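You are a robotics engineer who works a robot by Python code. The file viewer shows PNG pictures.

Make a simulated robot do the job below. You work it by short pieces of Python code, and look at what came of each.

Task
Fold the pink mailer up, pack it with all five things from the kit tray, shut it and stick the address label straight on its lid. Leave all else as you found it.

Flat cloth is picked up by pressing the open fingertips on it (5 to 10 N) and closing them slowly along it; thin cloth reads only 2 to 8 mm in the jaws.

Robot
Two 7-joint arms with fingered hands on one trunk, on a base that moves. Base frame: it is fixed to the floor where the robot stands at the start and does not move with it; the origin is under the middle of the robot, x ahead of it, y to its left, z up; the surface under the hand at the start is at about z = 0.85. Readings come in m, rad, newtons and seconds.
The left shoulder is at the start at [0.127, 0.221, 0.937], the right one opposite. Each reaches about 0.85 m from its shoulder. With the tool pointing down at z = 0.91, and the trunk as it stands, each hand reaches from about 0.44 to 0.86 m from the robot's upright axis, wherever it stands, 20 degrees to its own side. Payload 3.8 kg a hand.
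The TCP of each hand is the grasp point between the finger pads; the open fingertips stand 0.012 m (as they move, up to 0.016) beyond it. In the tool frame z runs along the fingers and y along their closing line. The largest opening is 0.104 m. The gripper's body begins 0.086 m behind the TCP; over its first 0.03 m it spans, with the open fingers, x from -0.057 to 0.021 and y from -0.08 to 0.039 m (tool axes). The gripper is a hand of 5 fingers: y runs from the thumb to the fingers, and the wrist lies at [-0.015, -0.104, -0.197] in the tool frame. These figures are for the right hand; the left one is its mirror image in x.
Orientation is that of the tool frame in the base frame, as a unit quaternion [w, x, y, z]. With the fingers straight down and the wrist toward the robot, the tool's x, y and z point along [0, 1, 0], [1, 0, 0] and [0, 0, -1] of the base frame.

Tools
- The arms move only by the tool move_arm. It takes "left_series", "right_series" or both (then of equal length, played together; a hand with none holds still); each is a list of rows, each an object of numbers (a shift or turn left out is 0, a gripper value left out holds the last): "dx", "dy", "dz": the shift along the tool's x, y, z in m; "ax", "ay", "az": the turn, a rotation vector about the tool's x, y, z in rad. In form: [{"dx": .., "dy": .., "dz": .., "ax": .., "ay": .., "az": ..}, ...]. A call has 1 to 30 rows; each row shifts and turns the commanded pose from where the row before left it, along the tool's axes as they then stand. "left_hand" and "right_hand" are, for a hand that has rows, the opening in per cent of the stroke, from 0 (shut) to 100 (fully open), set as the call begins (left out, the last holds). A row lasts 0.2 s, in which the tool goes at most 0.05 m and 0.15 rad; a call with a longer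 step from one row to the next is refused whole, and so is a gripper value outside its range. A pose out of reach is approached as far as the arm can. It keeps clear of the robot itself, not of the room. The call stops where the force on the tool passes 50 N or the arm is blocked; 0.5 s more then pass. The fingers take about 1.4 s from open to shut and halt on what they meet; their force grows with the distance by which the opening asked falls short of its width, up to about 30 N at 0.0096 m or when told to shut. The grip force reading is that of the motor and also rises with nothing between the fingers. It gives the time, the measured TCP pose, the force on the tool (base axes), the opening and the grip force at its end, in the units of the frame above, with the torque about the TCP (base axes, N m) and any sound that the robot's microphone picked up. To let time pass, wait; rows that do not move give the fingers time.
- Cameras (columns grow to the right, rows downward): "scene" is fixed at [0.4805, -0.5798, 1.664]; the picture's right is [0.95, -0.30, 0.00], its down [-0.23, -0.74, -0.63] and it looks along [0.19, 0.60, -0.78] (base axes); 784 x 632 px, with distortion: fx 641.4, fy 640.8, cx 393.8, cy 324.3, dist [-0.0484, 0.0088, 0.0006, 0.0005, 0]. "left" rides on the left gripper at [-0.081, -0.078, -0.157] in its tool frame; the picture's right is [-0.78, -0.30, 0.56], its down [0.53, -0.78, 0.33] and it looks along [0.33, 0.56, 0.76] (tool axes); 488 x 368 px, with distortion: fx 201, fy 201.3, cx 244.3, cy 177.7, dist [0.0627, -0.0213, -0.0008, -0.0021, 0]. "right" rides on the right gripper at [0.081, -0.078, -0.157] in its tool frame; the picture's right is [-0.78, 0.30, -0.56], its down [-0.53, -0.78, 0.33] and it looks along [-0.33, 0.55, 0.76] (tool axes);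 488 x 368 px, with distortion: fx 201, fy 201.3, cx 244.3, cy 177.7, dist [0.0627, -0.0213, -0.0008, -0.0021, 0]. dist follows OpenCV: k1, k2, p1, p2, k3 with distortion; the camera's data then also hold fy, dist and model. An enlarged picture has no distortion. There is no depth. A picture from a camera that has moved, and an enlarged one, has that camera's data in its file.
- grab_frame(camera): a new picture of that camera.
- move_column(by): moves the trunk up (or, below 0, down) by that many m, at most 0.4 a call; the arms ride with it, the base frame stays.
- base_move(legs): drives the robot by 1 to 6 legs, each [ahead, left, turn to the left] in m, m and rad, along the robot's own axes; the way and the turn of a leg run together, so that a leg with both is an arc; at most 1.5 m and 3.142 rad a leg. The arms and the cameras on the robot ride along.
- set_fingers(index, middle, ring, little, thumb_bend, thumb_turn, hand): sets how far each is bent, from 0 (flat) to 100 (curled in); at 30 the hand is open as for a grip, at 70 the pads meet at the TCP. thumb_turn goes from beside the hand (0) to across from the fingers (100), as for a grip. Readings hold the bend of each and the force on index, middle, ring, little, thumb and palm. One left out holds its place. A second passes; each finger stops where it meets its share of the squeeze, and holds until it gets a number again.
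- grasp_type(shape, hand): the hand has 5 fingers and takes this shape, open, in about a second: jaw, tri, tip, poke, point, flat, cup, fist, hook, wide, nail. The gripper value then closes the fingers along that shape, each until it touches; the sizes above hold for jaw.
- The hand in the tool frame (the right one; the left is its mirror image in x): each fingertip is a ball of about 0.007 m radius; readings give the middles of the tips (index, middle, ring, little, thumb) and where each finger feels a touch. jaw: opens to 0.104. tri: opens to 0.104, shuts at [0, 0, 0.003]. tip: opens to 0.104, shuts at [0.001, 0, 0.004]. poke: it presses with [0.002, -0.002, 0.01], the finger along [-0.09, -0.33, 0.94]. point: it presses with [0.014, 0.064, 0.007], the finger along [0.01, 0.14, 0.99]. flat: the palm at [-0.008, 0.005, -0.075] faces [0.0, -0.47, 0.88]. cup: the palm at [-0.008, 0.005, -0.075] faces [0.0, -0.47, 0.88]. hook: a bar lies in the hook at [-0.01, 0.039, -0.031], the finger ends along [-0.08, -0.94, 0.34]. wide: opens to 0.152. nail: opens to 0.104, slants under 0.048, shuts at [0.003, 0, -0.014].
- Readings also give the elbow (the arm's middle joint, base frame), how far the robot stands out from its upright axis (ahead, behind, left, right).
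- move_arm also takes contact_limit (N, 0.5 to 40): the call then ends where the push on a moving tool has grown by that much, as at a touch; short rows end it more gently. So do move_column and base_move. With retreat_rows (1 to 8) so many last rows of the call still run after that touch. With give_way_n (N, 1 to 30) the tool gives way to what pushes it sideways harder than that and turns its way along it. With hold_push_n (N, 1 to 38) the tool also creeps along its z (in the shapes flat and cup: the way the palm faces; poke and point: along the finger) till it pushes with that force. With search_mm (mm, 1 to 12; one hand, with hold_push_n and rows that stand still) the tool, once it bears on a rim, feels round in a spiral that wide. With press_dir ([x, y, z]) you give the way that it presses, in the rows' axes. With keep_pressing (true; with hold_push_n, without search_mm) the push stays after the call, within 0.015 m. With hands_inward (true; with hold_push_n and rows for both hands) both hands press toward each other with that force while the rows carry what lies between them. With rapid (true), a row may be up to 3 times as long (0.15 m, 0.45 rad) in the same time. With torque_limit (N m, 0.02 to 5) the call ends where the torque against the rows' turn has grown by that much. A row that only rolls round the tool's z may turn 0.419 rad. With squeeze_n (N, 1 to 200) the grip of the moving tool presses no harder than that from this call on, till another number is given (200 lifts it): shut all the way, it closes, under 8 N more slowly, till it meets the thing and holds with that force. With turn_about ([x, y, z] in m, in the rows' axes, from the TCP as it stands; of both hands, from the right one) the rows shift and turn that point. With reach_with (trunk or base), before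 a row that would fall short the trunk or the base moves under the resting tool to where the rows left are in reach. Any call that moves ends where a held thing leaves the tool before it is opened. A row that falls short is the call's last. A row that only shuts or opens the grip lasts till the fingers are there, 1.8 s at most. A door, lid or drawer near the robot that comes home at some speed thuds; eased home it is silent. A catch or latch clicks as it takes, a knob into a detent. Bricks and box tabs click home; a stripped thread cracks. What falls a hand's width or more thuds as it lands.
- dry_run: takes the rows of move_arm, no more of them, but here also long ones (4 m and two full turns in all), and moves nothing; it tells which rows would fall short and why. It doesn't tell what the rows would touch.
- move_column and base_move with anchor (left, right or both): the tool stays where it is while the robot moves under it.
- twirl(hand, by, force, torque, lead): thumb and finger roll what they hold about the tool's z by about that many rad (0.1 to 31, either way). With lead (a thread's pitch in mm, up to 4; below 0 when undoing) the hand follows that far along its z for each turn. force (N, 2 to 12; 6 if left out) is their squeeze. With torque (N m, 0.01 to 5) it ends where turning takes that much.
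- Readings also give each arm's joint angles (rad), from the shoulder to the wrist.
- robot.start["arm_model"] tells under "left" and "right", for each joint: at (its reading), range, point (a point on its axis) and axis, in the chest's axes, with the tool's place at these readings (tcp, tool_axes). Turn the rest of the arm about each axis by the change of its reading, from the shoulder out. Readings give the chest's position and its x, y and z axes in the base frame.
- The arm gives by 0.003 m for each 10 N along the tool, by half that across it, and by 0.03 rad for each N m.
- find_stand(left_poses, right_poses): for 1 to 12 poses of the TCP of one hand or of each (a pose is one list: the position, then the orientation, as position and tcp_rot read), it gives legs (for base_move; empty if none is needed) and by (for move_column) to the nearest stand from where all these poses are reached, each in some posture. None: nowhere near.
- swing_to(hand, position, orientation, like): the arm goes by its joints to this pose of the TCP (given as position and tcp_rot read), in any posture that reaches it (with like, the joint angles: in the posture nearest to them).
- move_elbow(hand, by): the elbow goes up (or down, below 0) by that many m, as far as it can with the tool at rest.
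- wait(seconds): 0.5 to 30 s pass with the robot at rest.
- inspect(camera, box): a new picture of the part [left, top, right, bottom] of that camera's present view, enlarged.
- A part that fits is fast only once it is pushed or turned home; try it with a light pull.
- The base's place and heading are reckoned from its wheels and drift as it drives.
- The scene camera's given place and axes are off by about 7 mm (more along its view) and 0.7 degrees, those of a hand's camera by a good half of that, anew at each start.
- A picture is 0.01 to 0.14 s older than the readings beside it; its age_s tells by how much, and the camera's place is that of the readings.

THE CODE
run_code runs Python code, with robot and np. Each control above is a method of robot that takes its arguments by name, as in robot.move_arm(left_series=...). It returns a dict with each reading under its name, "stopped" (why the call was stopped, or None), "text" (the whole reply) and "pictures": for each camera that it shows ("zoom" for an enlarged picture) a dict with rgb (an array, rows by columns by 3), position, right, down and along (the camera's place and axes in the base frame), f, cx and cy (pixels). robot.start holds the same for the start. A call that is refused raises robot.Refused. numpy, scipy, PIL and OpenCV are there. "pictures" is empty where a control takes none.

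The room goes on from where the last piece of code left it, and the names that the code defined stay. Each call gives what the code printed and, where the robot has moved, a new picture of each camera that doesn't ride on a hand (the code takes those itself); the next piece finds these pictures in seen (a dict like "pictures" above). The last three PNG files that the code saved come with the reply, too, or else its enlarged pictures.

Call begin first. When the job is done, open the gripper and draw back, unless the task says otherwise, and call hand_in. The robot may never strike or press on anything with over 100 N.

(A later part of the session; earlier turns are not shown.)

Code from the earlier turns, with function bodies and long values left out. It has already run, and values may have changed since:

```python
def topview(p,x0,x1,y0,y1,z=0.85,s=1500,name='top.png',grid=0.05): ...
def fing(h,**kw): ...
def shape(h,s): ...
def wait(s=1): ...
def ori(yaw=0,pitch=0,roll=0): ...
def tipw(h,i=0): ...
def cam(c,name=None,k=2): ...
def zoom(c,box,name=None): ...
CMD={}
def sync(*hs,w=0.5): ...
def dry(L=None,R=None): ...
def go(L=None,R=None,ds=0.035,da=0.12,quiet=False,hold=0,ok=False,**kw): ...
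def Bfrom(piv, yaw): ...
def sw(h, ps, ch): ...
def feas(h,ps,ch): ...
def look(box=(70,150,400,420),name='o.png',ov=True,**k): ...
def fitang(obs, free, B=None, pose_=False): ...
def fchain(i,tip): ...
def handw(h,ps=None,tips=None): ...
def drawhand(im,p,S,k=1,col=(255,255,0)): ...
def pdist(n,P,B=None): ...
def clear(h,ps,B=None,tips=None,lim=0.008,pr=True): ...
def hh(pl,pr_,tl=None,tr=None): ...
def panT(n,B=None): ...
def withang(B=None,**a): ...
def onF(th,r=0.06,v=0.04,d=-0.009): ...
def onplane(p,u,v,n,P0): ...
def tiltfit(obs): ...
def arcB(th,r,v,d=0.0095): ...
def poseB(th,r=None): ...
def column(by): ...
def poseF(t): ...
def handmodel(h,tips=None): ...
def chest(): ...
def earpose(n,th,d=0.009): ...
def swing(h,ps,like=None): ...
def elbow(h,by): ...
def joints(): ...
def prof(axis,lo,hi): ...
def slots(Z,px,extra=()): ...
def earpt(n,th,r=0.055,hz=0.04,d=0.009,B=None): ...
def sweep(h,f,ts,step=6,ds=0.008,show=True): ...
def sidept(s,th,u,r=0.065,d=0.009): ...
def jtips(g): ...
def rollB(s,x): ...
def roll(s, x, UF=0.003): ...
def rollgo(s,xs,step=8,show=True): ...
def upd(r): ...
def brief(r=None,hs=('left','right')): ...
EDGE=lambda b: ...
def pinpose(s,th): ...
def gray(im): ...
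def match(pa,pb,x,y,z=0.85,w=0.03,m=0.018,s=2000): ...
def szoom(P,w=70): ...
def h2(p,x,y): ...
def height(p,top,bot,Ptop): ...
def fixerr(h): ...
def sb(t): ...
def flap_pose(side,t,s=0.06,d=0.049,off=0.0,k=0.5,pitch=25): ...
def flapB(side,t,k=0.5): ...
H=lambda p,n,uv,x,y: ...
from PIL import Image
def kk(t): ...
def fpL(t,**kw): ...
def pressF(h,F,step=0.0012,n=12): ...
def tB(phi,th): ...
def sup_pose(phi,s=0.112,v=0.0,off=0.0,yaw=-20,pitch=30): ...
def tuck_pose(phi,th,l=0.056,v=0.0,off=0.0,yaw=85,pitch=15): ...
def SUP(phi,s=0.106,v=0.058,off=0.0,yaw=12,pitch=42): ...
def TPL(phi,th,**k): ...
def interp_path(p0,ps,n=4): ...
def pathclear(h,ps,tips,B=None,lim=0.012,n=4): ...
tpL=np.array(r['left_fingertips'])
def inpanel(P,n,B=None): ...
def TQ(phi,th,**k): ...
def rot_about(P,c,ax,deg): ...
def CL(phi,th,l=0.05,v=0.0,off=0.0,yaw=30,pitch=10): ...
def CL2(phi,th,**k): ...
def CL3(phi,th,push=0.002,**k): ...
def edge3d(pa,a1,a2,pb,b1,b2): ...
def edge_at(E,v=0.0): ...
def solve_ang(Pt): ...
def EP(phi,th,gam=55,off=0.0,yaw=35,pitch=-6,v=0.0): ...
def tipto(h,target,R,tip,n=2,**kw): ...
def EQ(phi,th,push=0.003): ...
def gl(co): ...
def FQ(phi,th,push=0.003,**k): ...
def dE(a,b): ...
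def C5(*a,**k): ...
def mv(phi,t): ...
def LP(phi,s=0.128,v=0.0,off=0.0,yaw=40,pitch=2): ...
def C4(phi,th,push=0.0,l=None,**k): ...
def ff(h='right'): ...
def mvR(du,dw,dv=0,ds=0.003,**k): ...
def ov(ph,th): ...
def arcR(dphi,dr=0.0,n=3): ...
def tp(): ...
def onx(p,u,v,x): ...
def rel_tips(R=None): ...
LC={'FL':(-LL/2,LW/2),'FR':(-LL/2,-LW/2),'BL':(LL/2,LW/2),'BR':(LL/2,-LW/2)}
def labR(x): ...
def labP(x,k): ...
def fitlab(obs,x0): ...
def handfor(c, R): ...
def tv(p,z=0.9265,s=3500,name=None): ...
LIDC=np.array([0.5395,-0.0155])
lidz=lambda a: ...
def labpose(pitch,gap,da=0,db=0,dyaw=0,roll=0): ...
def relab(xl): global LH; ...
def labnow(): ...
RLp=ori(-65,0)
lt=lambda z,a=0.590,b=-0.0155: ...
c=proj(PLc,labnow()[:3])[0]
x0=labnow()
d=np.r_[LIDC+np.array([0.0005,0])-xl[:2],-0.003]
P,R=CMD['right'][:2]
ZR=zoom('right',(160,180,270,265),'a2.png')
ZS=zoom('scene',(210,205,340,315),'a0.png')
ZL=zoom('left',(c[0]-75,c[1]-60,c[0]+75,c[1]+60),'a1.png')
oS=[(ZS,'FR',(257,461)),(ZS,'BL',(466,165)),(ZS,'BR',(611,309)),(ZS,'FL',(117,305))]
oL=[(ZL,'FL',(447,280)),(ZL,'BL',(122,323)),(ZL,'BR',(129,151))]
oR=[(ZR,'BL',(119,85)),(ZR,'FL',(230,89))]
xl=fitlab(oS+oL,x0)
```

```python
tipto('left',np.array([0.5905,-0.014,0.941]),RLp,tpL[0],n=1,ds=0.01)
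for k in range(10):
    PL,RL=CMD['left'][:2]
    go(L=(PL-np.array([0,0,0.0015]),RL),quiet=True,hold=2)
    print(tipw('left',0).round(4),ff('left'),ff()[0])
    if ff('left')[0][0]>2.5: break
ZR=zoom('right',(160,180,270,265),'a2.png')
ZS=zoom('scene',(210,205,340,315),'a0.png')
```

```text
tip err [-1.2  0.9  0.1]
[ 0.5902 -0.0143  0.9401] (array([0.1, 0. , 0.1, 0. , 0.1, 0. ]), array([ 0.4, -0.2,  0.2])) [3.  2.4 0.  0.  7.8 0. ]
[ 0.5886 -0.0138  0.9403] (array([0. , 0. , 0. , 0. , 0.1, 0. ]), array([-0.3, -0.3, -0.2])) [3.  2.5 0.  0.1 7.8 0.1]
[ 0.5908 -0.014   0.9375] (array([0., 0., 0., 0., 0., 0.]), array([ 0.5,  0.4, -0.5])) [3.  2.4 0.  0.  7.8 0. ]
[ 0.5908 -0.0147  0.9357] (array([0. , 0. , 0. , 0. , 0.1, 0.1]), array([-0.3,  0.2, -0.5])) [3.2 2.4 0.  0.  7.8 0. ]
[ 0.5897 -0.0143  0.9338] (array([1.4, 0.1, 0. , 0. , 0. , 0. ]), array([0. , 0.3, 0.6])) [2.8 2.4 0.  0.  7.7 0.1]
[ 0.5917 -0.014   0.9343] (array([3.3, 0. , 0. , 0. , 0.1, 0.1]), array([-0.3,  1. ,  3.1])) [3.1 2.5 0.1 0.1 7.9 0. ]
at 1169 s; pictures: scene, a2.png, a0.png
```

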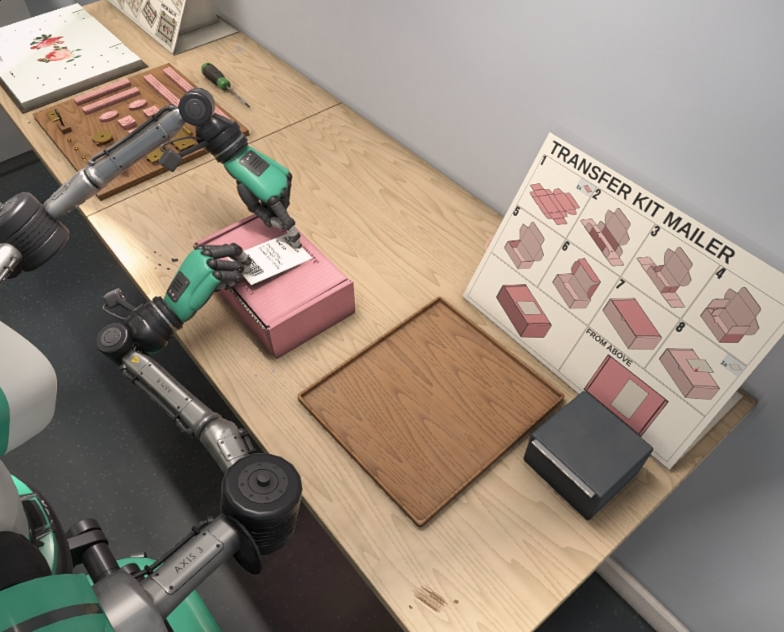

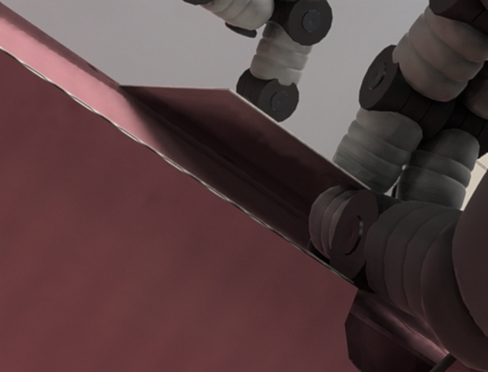

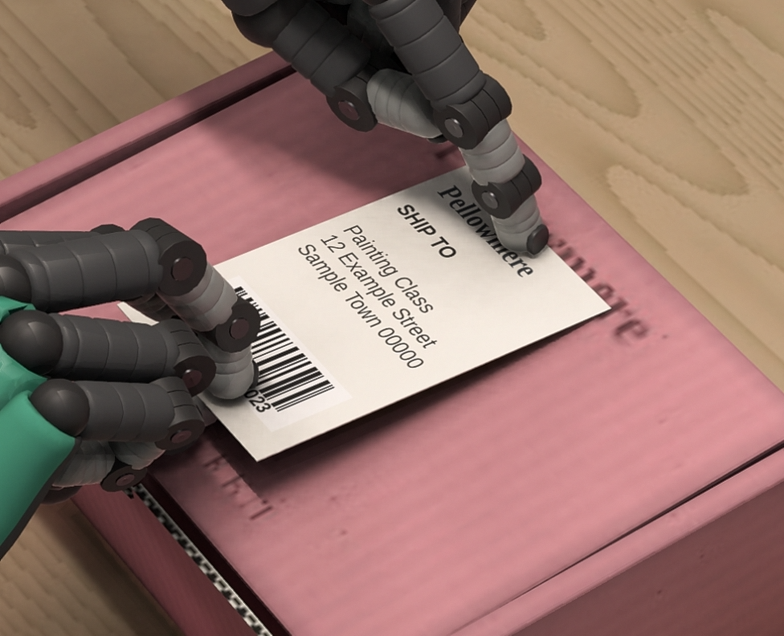

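```python
fing('right',index=70,middle=70); tp()
fing('right',index=62,middle=62); tp(); print(ff(),ff('left'))
ZR=zoom('right',(160,180,270,265),'a2.png')
ZS=zoom('scene',(210,205,340,315),'a0.png')
ZL=zoom('left',(260,90,410,210),'a1.png')
```

```text
bend [73.0, 73.0, 100.0, 100.0, 67.0, 100.0] ff [1.0, 0.0, 0.0, 0.1, 2.3, 0.0] idx [0.0049 0.0004 0.0006] mid [-0.0096  0.0035 -0.0015] th [ 0.0008 -0.0136  0.003 ] | line 12.5 deg, d 0.0159
bend [67.0, 63.0, 100.0, 100.0, 67.0, 100.0] ff [0.1, 0.1, 0.1, 0.0, 1.0, 0.1] idx [0.0051 0.0113 0.0032] mid [-0.0111  0.0164  0.0039] th [ 0.0008 -0.0136  0.003 ] | line -1.1 deg, d 0.0275
(array([0.1, 0.1, 0.1, 0. , 1. , 0.1]), array([ 0. , -0.1,  0.6])) (array([3.3, 0. , 0. , 0. , 0. , 0.1]), array([-0.4,  0.8,  3.5]))
at 1171 s; pictures: scene, a2.png, a0.png, a1.png
```

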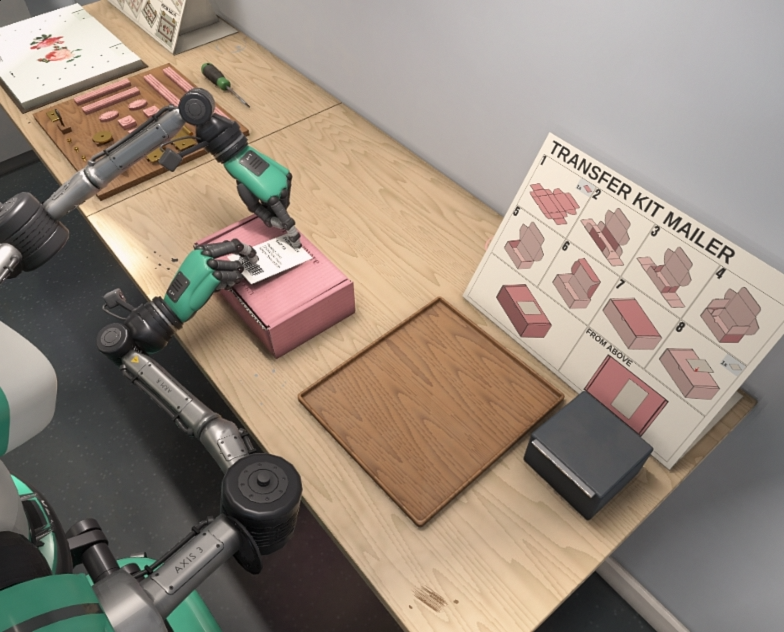

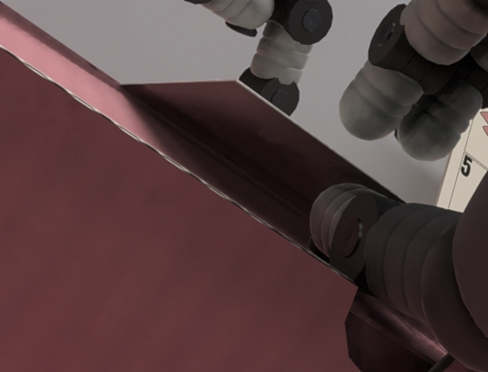

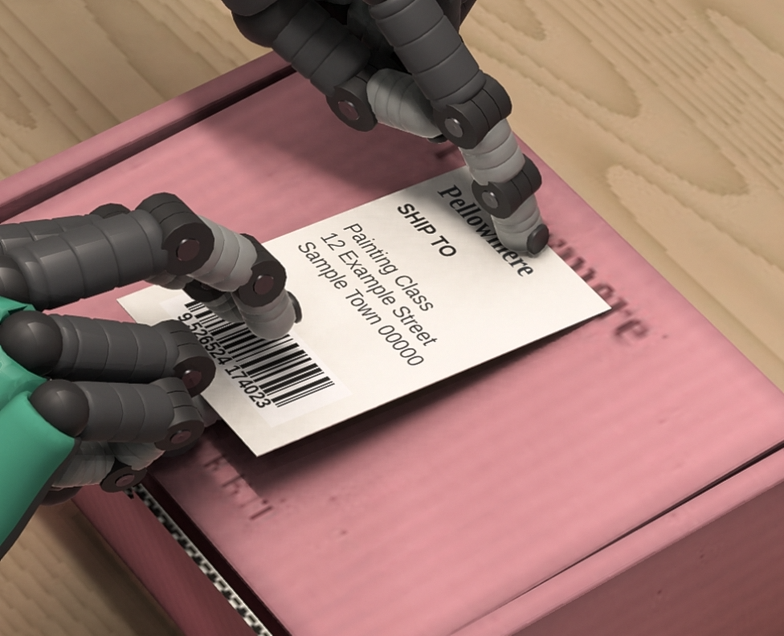

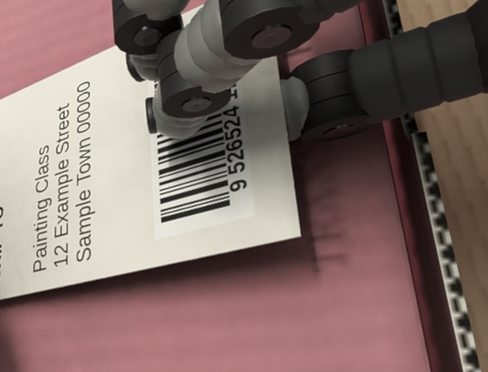

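```python
P,R=CMD['right'][:2]
go(R=[(P+np.array([-0.001,0,0.002]),R),(P+np.array([-0.008,0,0.004]),R)],ds=0.0015,hold=2); print(tipw('right',4).round(4),ff('left'))
ZS=zoom('scene',(210,205,340,315),'a0.png')
ZL=zoom('left',(260,90,410,210),'a1.png')
```

```text
R tip [ 0.5001 -0.0096  0.9638] err [-2.  -1.5  1.2] 0.006 F [-0.2 -0.8  0.7] gap 0.0154 ff [0.0, 0.0, 0.0, 0.0, 0.2, 0.0]
[ 0.4867 -0.0161  0.9383] (array([3.4, 0.1, 0.1, 0.1, 0. , 0. ]), array([-0.2,  0.7,  3.6]))
at 1173 s; pictures: scene, a0.png, a1.png
```

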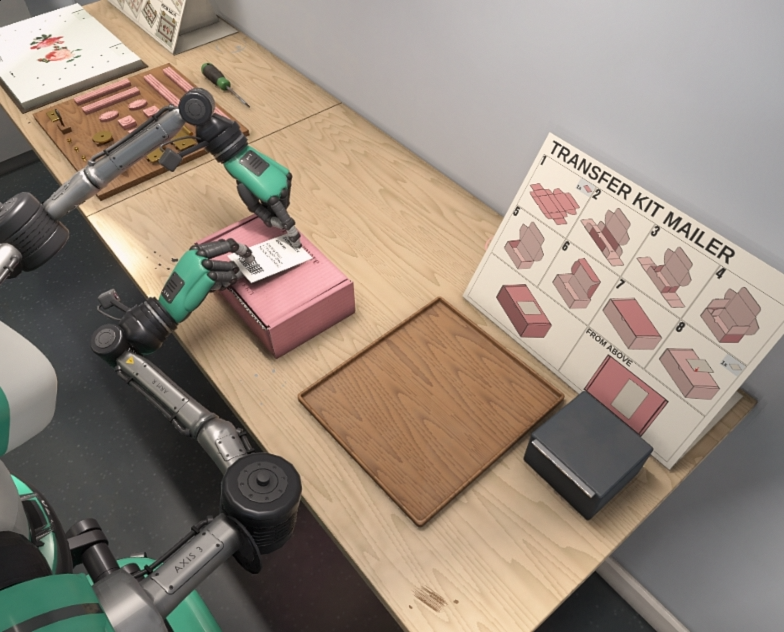

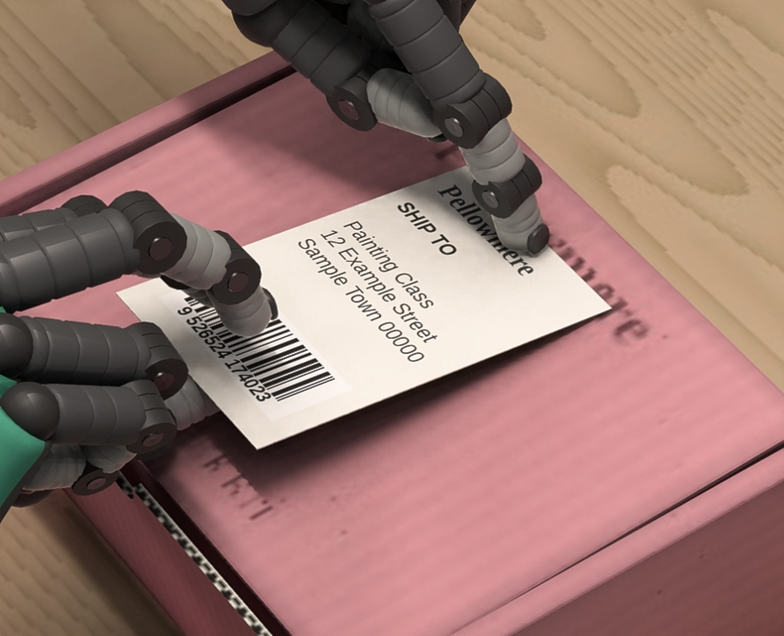

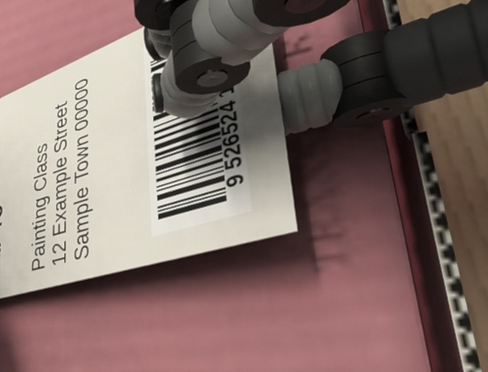

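```python
P,R=CMD['right'][:2]
go(R=[(P+np.array([-0.016,0,0.0]),R)],ds=0.0012,hold=2); print(tipw('right',4).round(4),ff('left'))
ZS=zoom('scene',(210,205,340,315),'a0.png')
ZL=zoom('left',(260,90,410,210),'a1.png')
ZR=zoom('right',(160,180,270,265),'a2.png')
```

```text
R tip [ 0.4849 -0.0074  0.9631] err [-0.3 -0.6  0.3] 0.006 F [-0.5  0.5  0.9] gap 0.0153 ff [0.1, 0.1, 0.0, 0.0, 0.0, 0.0]
[ 0.4724 -0.0152  0.9374] (array([2.5, 0.1, 0. , 0.1, 0.1, 0.1]), array([0. , 0.6, 2.6]))
at 1176 s; pictures: scene, a0.png, a1.png, a2.png
```

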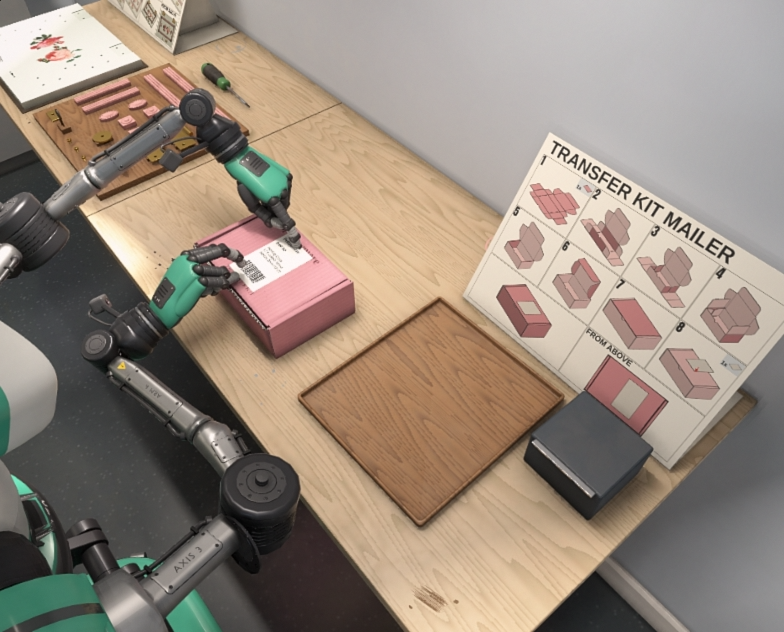

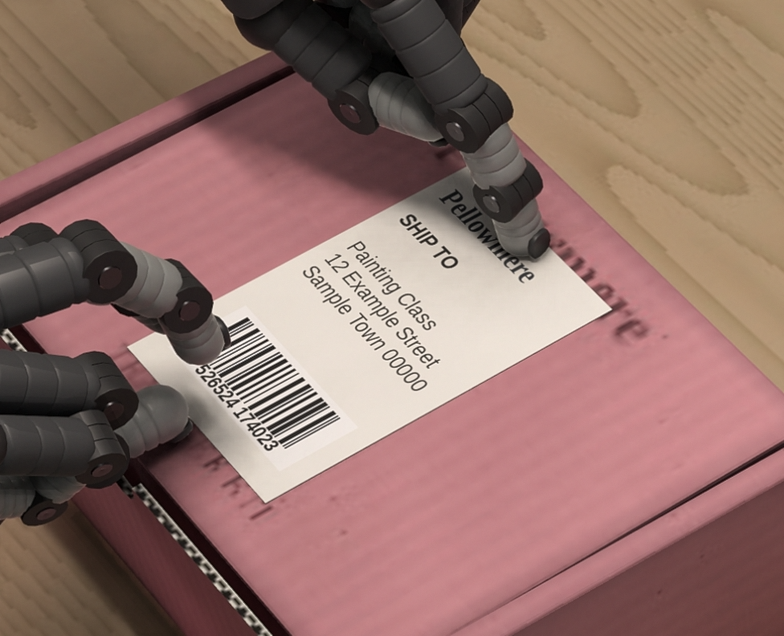

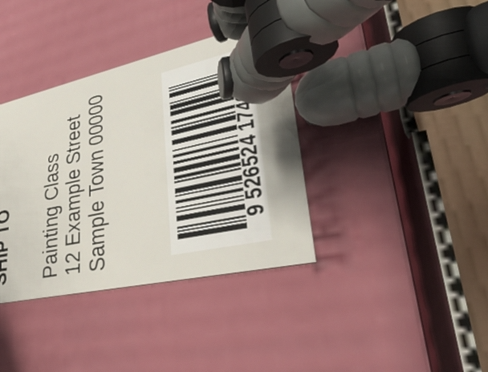

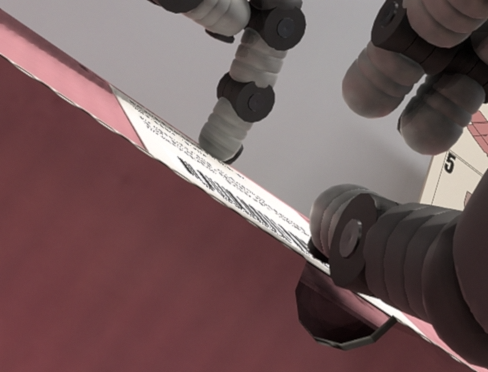

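```python
P,R=CMD['right'][:2]
path=[(P+np.array([-0.008,0,0.012]),R),(P+np.array([-0.015,-0.01,0.05]),R),(np.array([0.50,-0.25,1.04]),ori(10,45)),(np.array([0.50,-0.36,1.06]),ori(10,30))]
dry(None,path)
go(R=path,ds=0.025)
print(ff('left'))
ZS=zoom('scene',(175,185,375,365))
tv(ZS,z=0.9245,name='a0.png');
```

```text
every row is in reach
right fingertips at the last pose, as now bent (base frame): [[0.61, -0.136, 1.064], [0.619, -0.15, 1.064], [0.58, -0.19, 1.114], [0.585, -0.202, 1.118], [0.59, -0.154, 1.049]]
R tip [ 0.5166 -0.3526  1.0619] err [ 1.4 -1.3 -3.1] 0.002 F [-0.2 -0.  -0.4] gap 0.0153 ff [0.0, 0.1, 0.0, 0.1, 0.0, 0.1]
(array([2.8, 0. , 0. , 0.1, 0. , 0. ]), array([-0.6,  0.6,  2.2]))
at 1181 s; pictures: scene, a0.png
```

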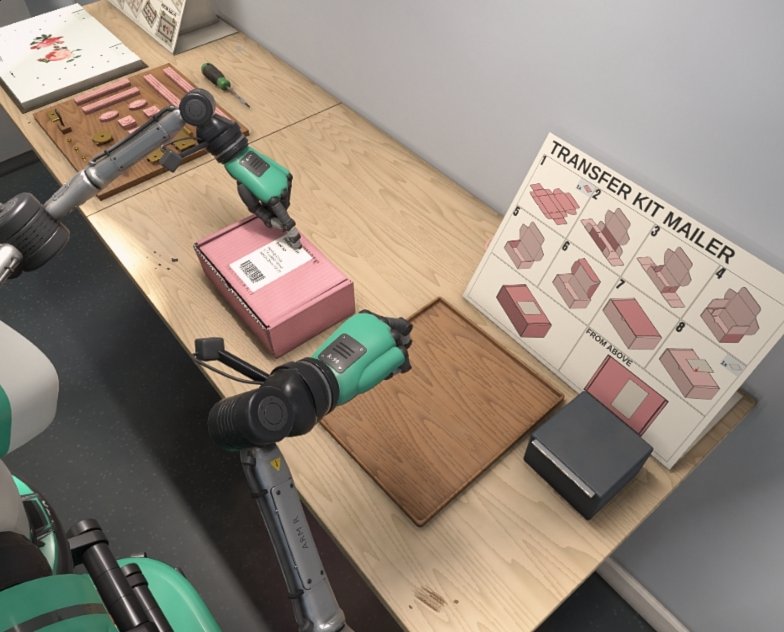

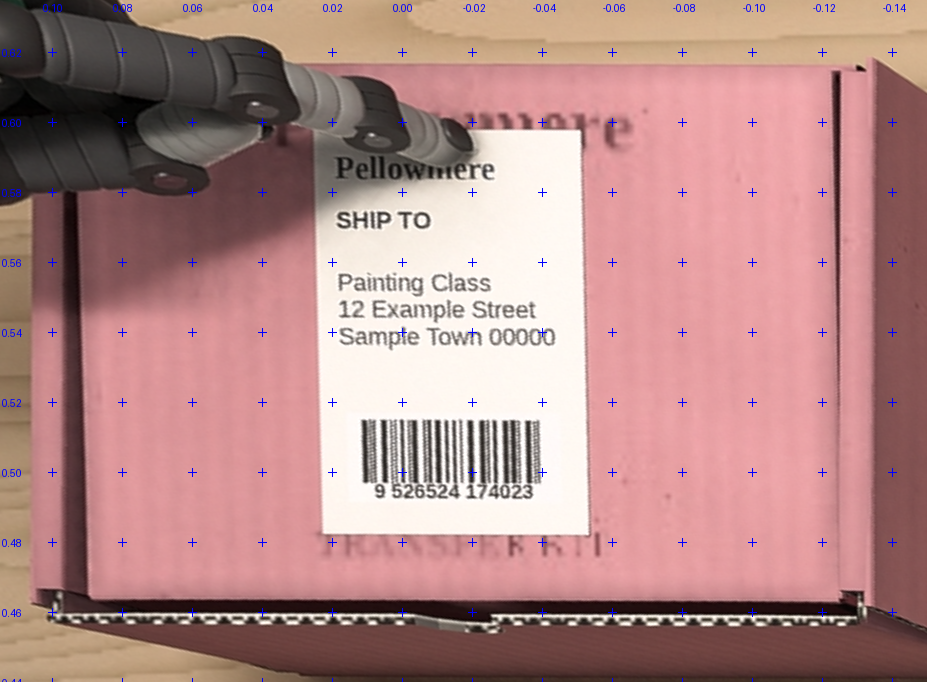

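```python
def dab(a=None,b=None,F=6.0,dwell=1.0):
    if a is not None:
        z=lidz(a)+0.0075
        go(L=[lt(z+0.012,a,b),lt(z+0.003,a,b)],ds=0.015,quiet=True,hold=1)
    for k in range(14):
        f=ff('left')[0][0]
        if f>=F: break
        PL,RL=CMD['left'][:2]
        go(L=(PL-np.array([0,0,0.002 if f<F-3 else 0.0012]),RL),quiet=True,hold=2)
    wait(dwell); print('dab',tipw('left',0).round(4),ff('left'))
    PL,RL=CMD['left'][:2]
    go(L=(PL+np.array([0,0,0.018]),RL),ds=0.005,quiet=True,hold=1)
dab()
dab(0.540,-0.014)
ZS=zoom('scene',(175,185,375,365))
tv(ZS,z=0.9245,name='a0.png');
```

```text
dab [ 0.5913 -0.0152  0.9329] (array([7.5, 0. , 0. , 0. , 0. , 0. ]), array([-1.4,  1.5,  7.5]))
dab [ 0.5384 -0.0155  0.9311] (array([6.5, 0. , 0. , 0. , 0.1, 0. ]), array([-1.6,  1.6,  6.4]))
at 1192 s; pictures: scene, a0.png
```

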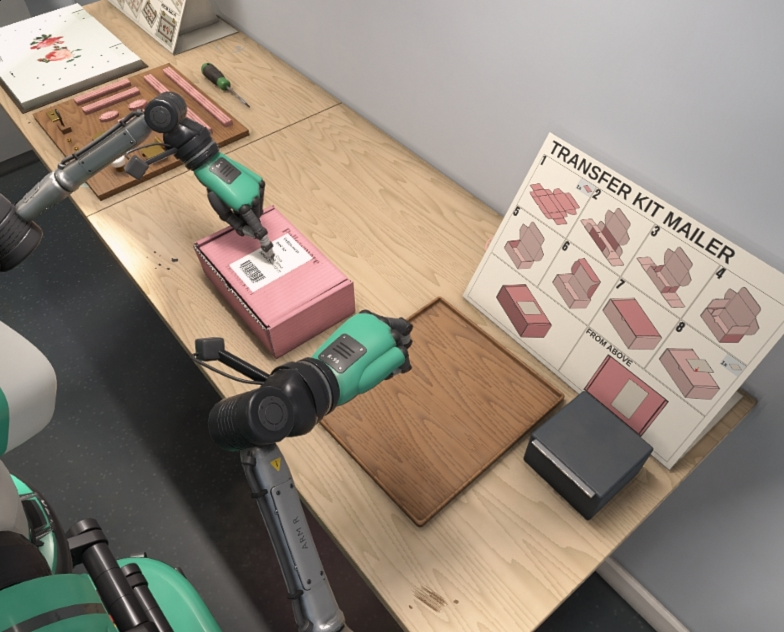

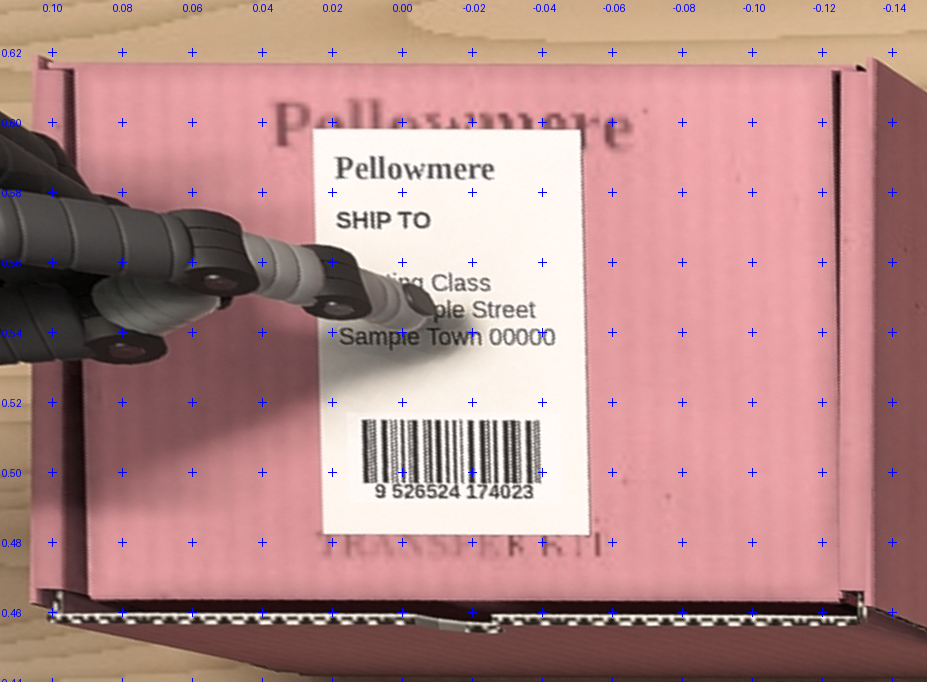

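```python
for a,b in [(0.585,0.012),(0.585,-0.040),(0.540,-0.040),(0.496,-0.040),(0.496,-0.014),(0.496,0.012),(0.540,0.012)]:
    dab(a,b,F=5.5,dwell=0.6)
ZS=zoom('scene',(175,185,375,365))
tv(ZS,z=0.9245,name='a0.png');
```

```text
dab [0.5862 0.0101 0.9338] (array([5.5, 0.1, 0. , 0. , 0. , 0. ]), array([-1. ,  1.7,  5.2]))
dab [ 0.5854 -0.0443  0.9328] (array([6.6, 0.1, 0. , 0. , 0. , 0.1]), array([-0.9,  1.9,  6.7]))
dab [ 0.5402 -0.042   0.9318] (array([5.7, 0.1, 0.2, 0.1, 0.1, 0. ]), array([-1.4,  1.5,  5.6]))
dab [ 0.4951 -0.044   0.9296] (array([6.3, 0.1, 0.1, 0. , 0. , 0.1]), array([-1.4,  1.5,  6.4]))
dab [ 0.4968 -0.0157  0.9312] (array([5.5, 0.1, 0. , 0.1, 0.1, 0. ]), array([-1.1,  1.6,  5.5]))
dab [0.4966 0.0115 0.93  ] (array([7.1, 0. , 0. , 0. , 0.1, 0.1]), array([-1.5,  2.4,  6.7]))
dab [0.5399 0.0116 0.931 ] (array([5.4, 0.1, 0. , 0. , 0. , 0.1]), array([-1. ,  1.8,  5.2]))
at 1237 s; pictures: scene, a0.png
```

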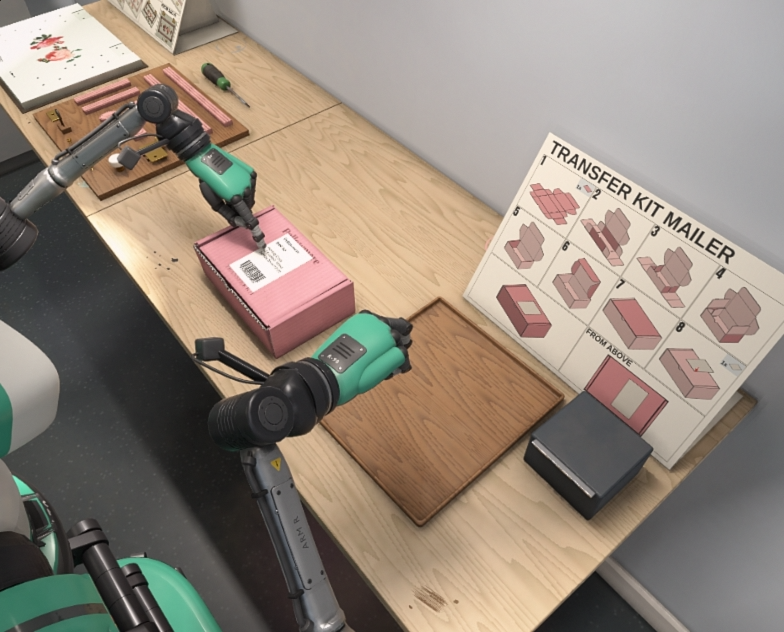

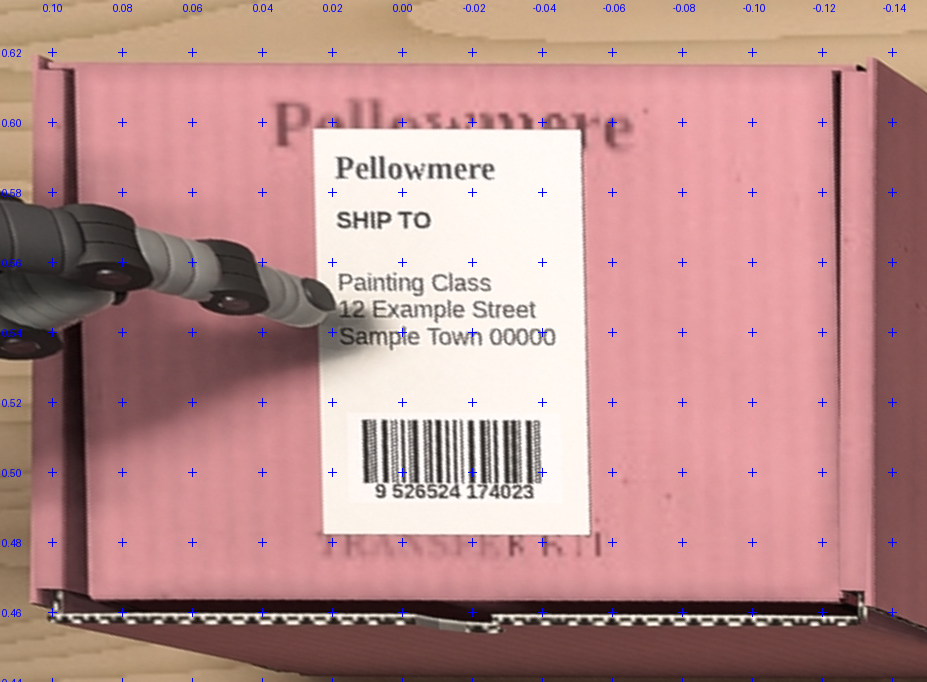

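```python
def labc(Z):
    I=np.array(topview(Z,0.44,0.635,-0.15,0.115,z=0.9245,s=3500,name=None,grid=0)).astype(float)
    m=(I[...,1]>0.88*I[...,0])&(I[...,1]>190)
    m[:100]=0; m[560:]=0
    e=[np.where(m[r,500:640])[0].max()+500 for r in (150,250,380,520)]
    b=[np.where(m[400:560,c_])[0].max()+400 for c_ in (450,570)]
    return e,b
print(labc(ZS))
a,b=0.530,-0.014; z=lidz(a)+0.0075
go(L=[lt(z+0.012,a,b),lt(z+0.003,a,b)],ds=0.015,quiet=True,hold=1)
for k in range(8):
    if ff('left')[0][0]>=1.6: break
    PL,RL=CMD['left'][:2]; go(L=(PL-np.array([0,0,0.0012]),RL),quiet=True,hold=2)
print(tipw('left',0).round(4),ff('left'))
for k in range(3):
    PL,RL=CMD['left'][:2]; go(L=(PL+np.array([0,0.003,0]),RL),ds=0.0015,quiet=True,hold=2)
    print(tipw('left',0).round(4),ff('left'),labc(zoom('scene',(175,185,375,365))))
PL,RL=CMD['left'][:2]; go(L=(PL+np.array([0,0,0.02]),RL),ds=0.005,quiet=True,hold=1)
ZS=zoom('scene',(175,185,375,365)); print(labc(ZS))
tv(ZS,z=0.9245,name='a0.png');
```

```text
([np.int64(580), np.int64(582), np.int64(585), np.int64(588)], [np.int64(533), np.int64(534)])
[ 0.5294 -0.0168  0.9319] (array([1.6, 0.1, 0. , 0. , 0.1, 0. ]), array([-0. ,  0.2,  1.3]))
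[ 0.5294 -0.0138  0.9321] (array([1.1, 0. , 0. , 0.1, 0. , 0. ]), array([ 0.1, -0.6,  0.8])) ([np.int64(580), np.int64(582), np.int64(585), np.int64(588)], [np.int64(533), np.int64(534)])
[ 0.5289 -0.0106  0.9311] (array([0.9, 0.1, 0. , 0.1, 0. , 0. ]), array([ 0.6, -0.2,  0.5])) ([np.int64(580), np.int64(582), np.int64(585), np.int64(588)], [np.int64(533), np.int64(534)])
[ 0.5293 -0.0066  0.9317] (array([1. , 0.1, 0. , 0. , 0. , 0. ]), array([ 0.5, -0.2,  0.7])) ([np.int64(580), np.int64(582), np.int64(585), np.int64(588)], [np.int64(533), np.int64(534)])
([np.int64(580), np.int64(582), np.int64(585), np.int64(588)], [np.int64(533), np.int64(534)])
at 1244 s; pictures: scene, a0.png
```

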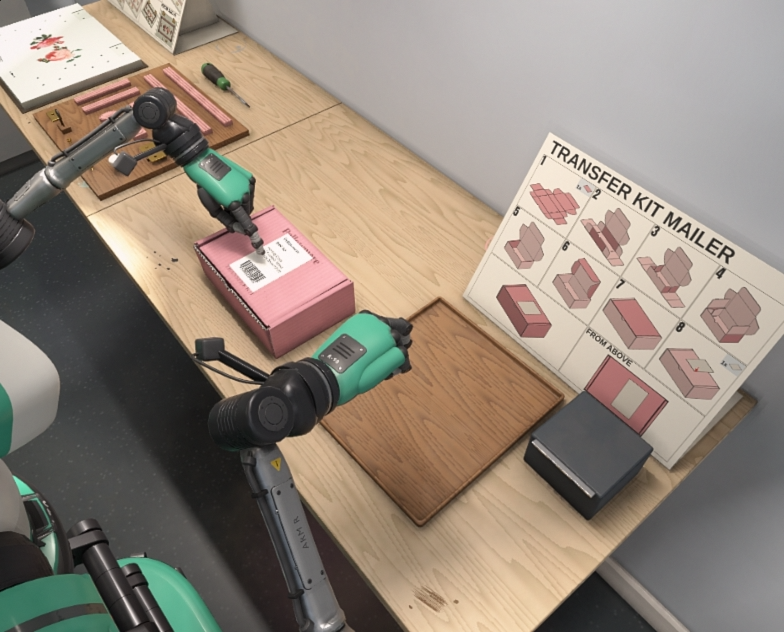

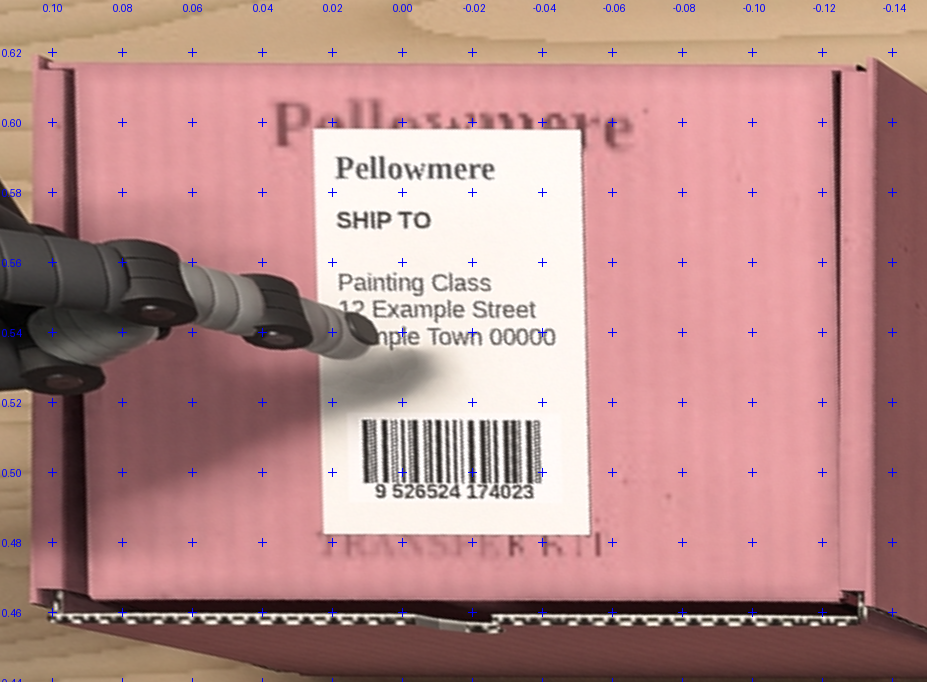

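```python
dab(0.545,-0.012,F=9.5,dwell=1.5)
PL,RL=CMD['left'][:2]
pl=[(PL+np.array([0,0,0.04]),RL),(np.array([0.50,0.14,1.07]),ori(-45,10))]
dry(pl,None); go(L=pl,ds=0.025)
shape('left','jaw'); shape('right','jaw')
upd(robot.move_arm(left_series=[dict(dx=0.)]*4,right_series=[dict(dx=0.)]*4,left_hand=100,right_hand=100,squeeze_n=200))
sync('left','right'); brief()
PLc=cam('left','a1.png')
```

```text
dab [ 0.5442 -0.0151  0.931 ] (array([9.9, 0.1, 0. , 0. , 0. , 0. ]), array([-2.2,  2.6,  9.9]))
every row is in reach
left fingertips at the last pose, as now bent (base frame): [[0.463, 0.277, 1.081], [0.4, 0.33, 1.125], [0.402, 0.345, 1.129], [0.406, 0.357, 1.134], [0.434, 0.293, 1.11]]
L tip [0.5296 0.085  1.081 ] err [-4.  -1.  -0.2] 0.01 F [ 0.4  0.1 -0.4] gap 0.0277 ff [0.1, 0.0, 0.0, 0.1, 0.0, 0.0]
L tip [0.5358 0.0939 1.0767] err [0. 0. 0.] 0.0 F [-0.2 -0.  -0.8] gap 0.0961 ff [0.0, 0.0, 0.1, 0.0, 0.0, 0.0]
R tip [ 0.5515 -0.3464  1.0869] err [0. 0. 0.] 0.0 F [ 0.3 -0.6 -0.9] gap 0.0982 ff [0.0, 0.1, 0.0, 0.1, 0.1, 0.1]
at 1260 s; pictures: scene, a1.png
```

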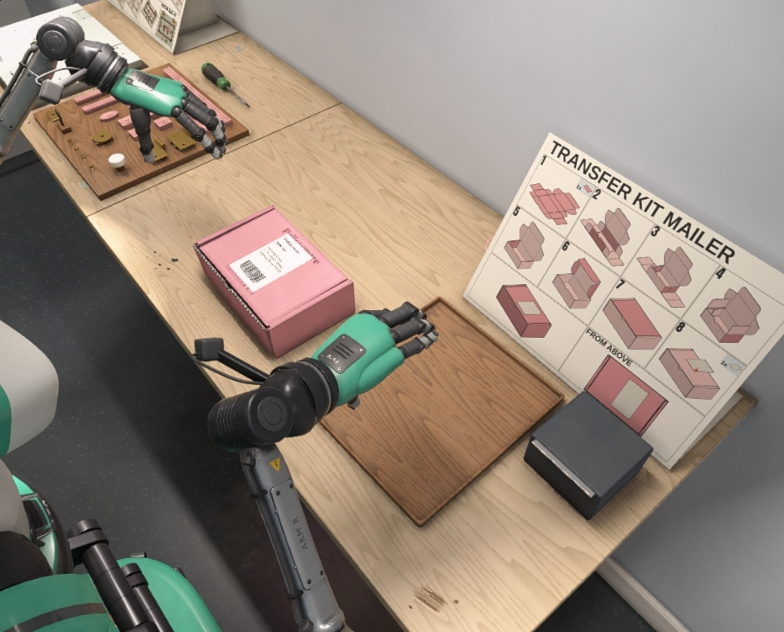

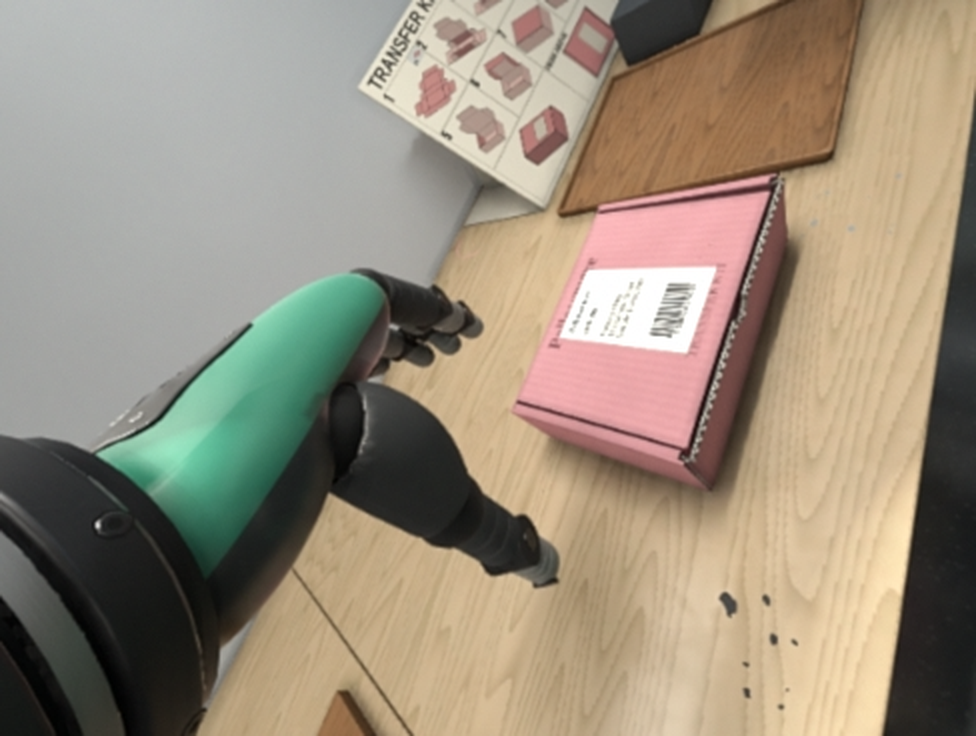

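```python
PL,RL=CMD['left'][:2]; P,R=CMD['right'][:2]
a=[(np.array([0.44,0.24,1.12]),ori(-20,25))]; b=[(np.array([0.42,-0.62,1.12]),ori(0,30))]
r=dry(a,b)
if 'every row is in reach' in r['text']: go(L=a,R=b,ds=0.025)
wait(20)
S=cam('scene',False)
s0=robot.start['pictures']['scene']['rgb']
Image.fromarray(np.hstack([s0,S['rgb']])).save('a0.png')
ZS=zoom('scene',(175,185,375,365),'a1.png'); print(labc(ZS))
tv(ZS,z=0.9245,name='a2.png');
```

```text
every row is in reach
left fingertips at the last pose, as now bent (base frame): [[0.373, 0.382, 1.142], [0.374, 0.399, 1.142], [0.371, 0.415, 1.145], [0.361, 0.431, 1.162], [0.265, 0.384, 1.094]]
right fingertips at the last pose, as now bent (base frame): [[0.668, -0.394, 1.147], [0.675, -0.41, 1.146], [0.679, -0.426, 1.149], [0.674, -0.445, 1.163], [0.574, -0.439, 1.09]]
L tip [0.4878 0.2158 1.1425] err [-0.9 -0.2  0.8] 0.005 F [-0.4  0.5  0.3] gap 0.0961 ff [0.0, 0.0, 0.0, 0.1, 0.0, 0.0]
R tip [ 0.476  -0.6163  1.1466] err [ 3.2 -2.2 -0.3] 0.003 F [-0.4  0.5  0.8] gap 0.0982 ff [0.1, 0.0, 0.0, 0.0, 0.0, 0.1]
([np.int64(580), np.int64(582), np.int64(585), np.int64(588)], [np.int64(533), np.int64(534)])
at 1287 s; pictures: scene, a0.png, a1.png, a2.png
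```

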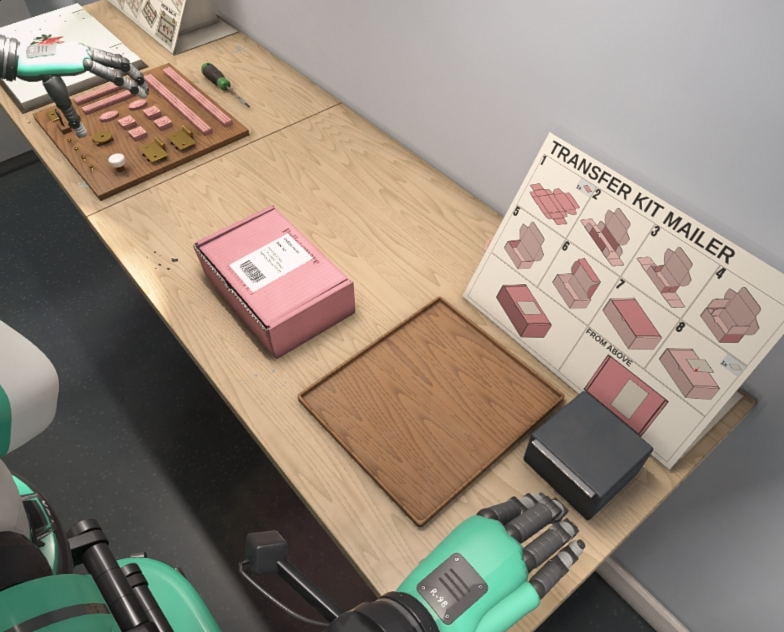

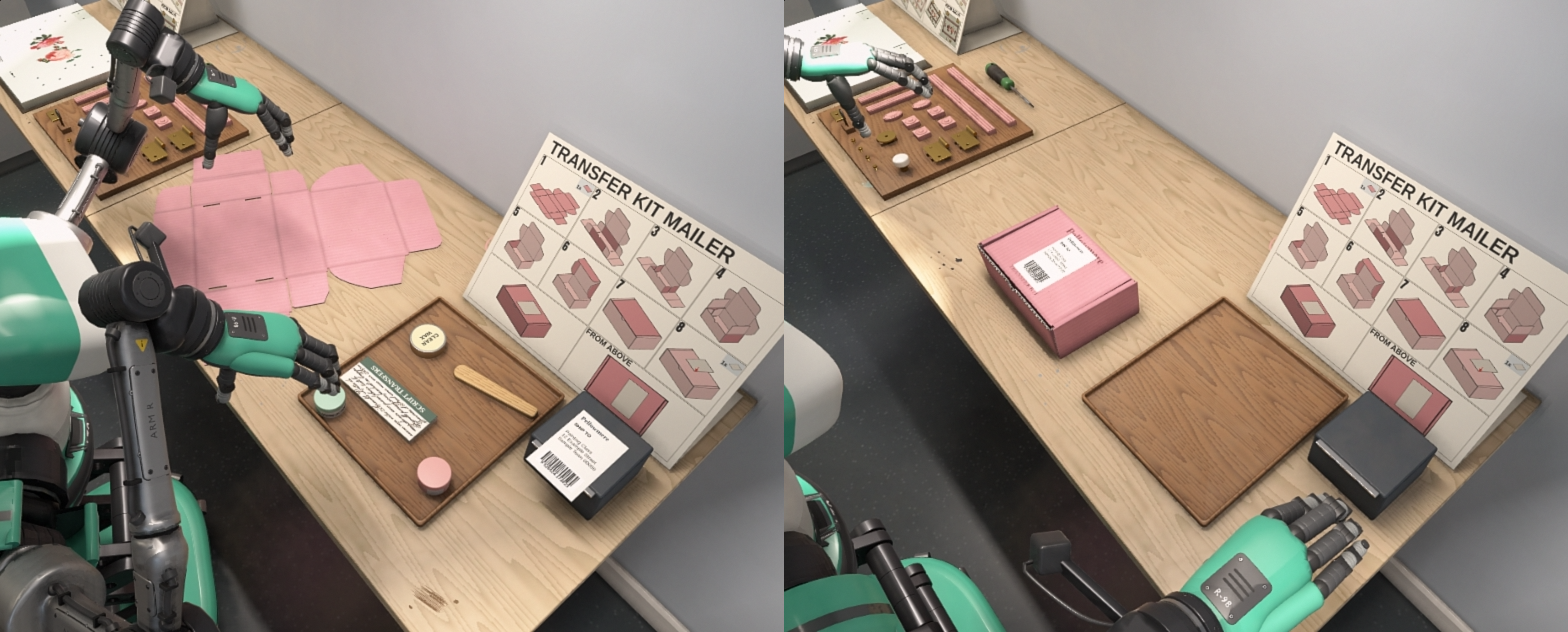

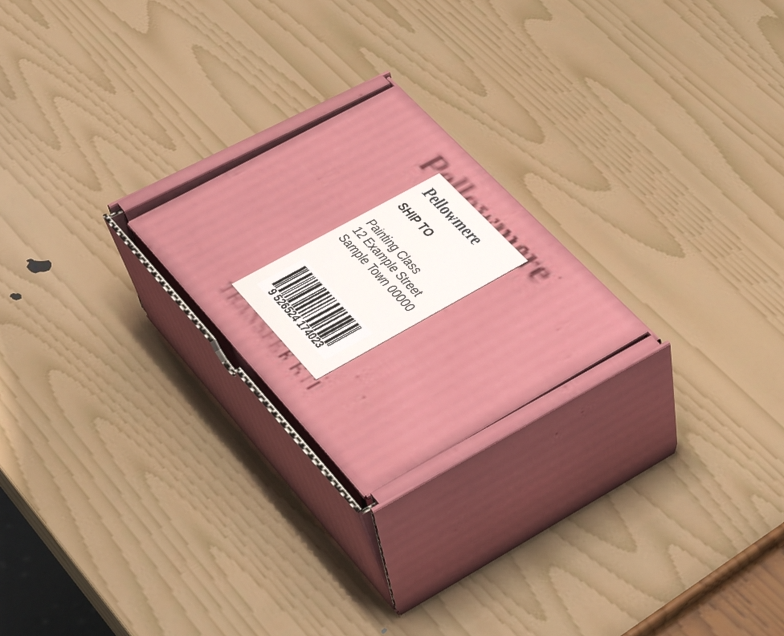

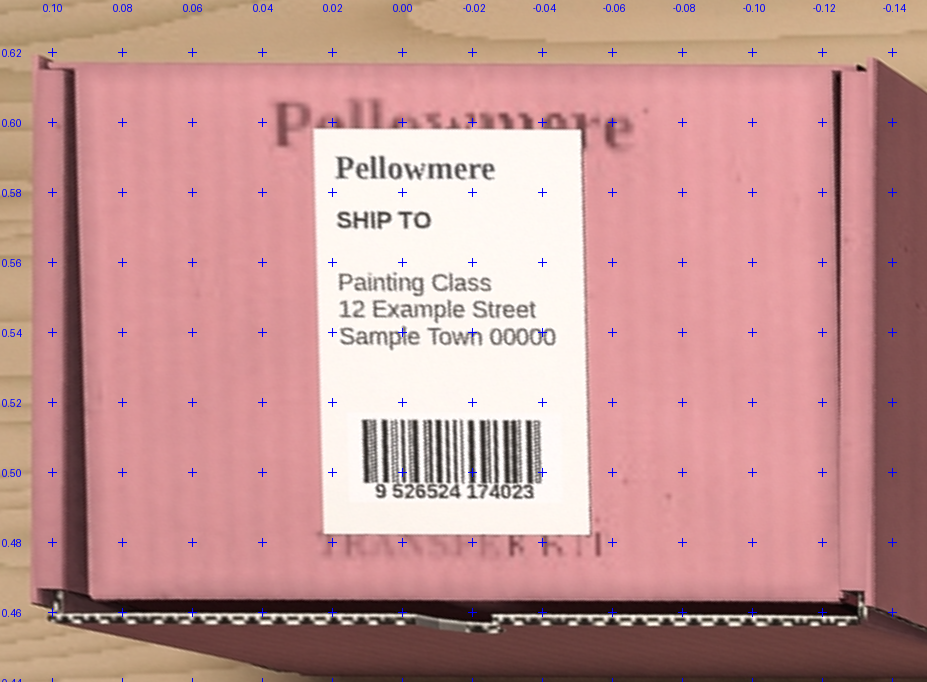

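Request:
hand_in()

```text
Handed in.
```

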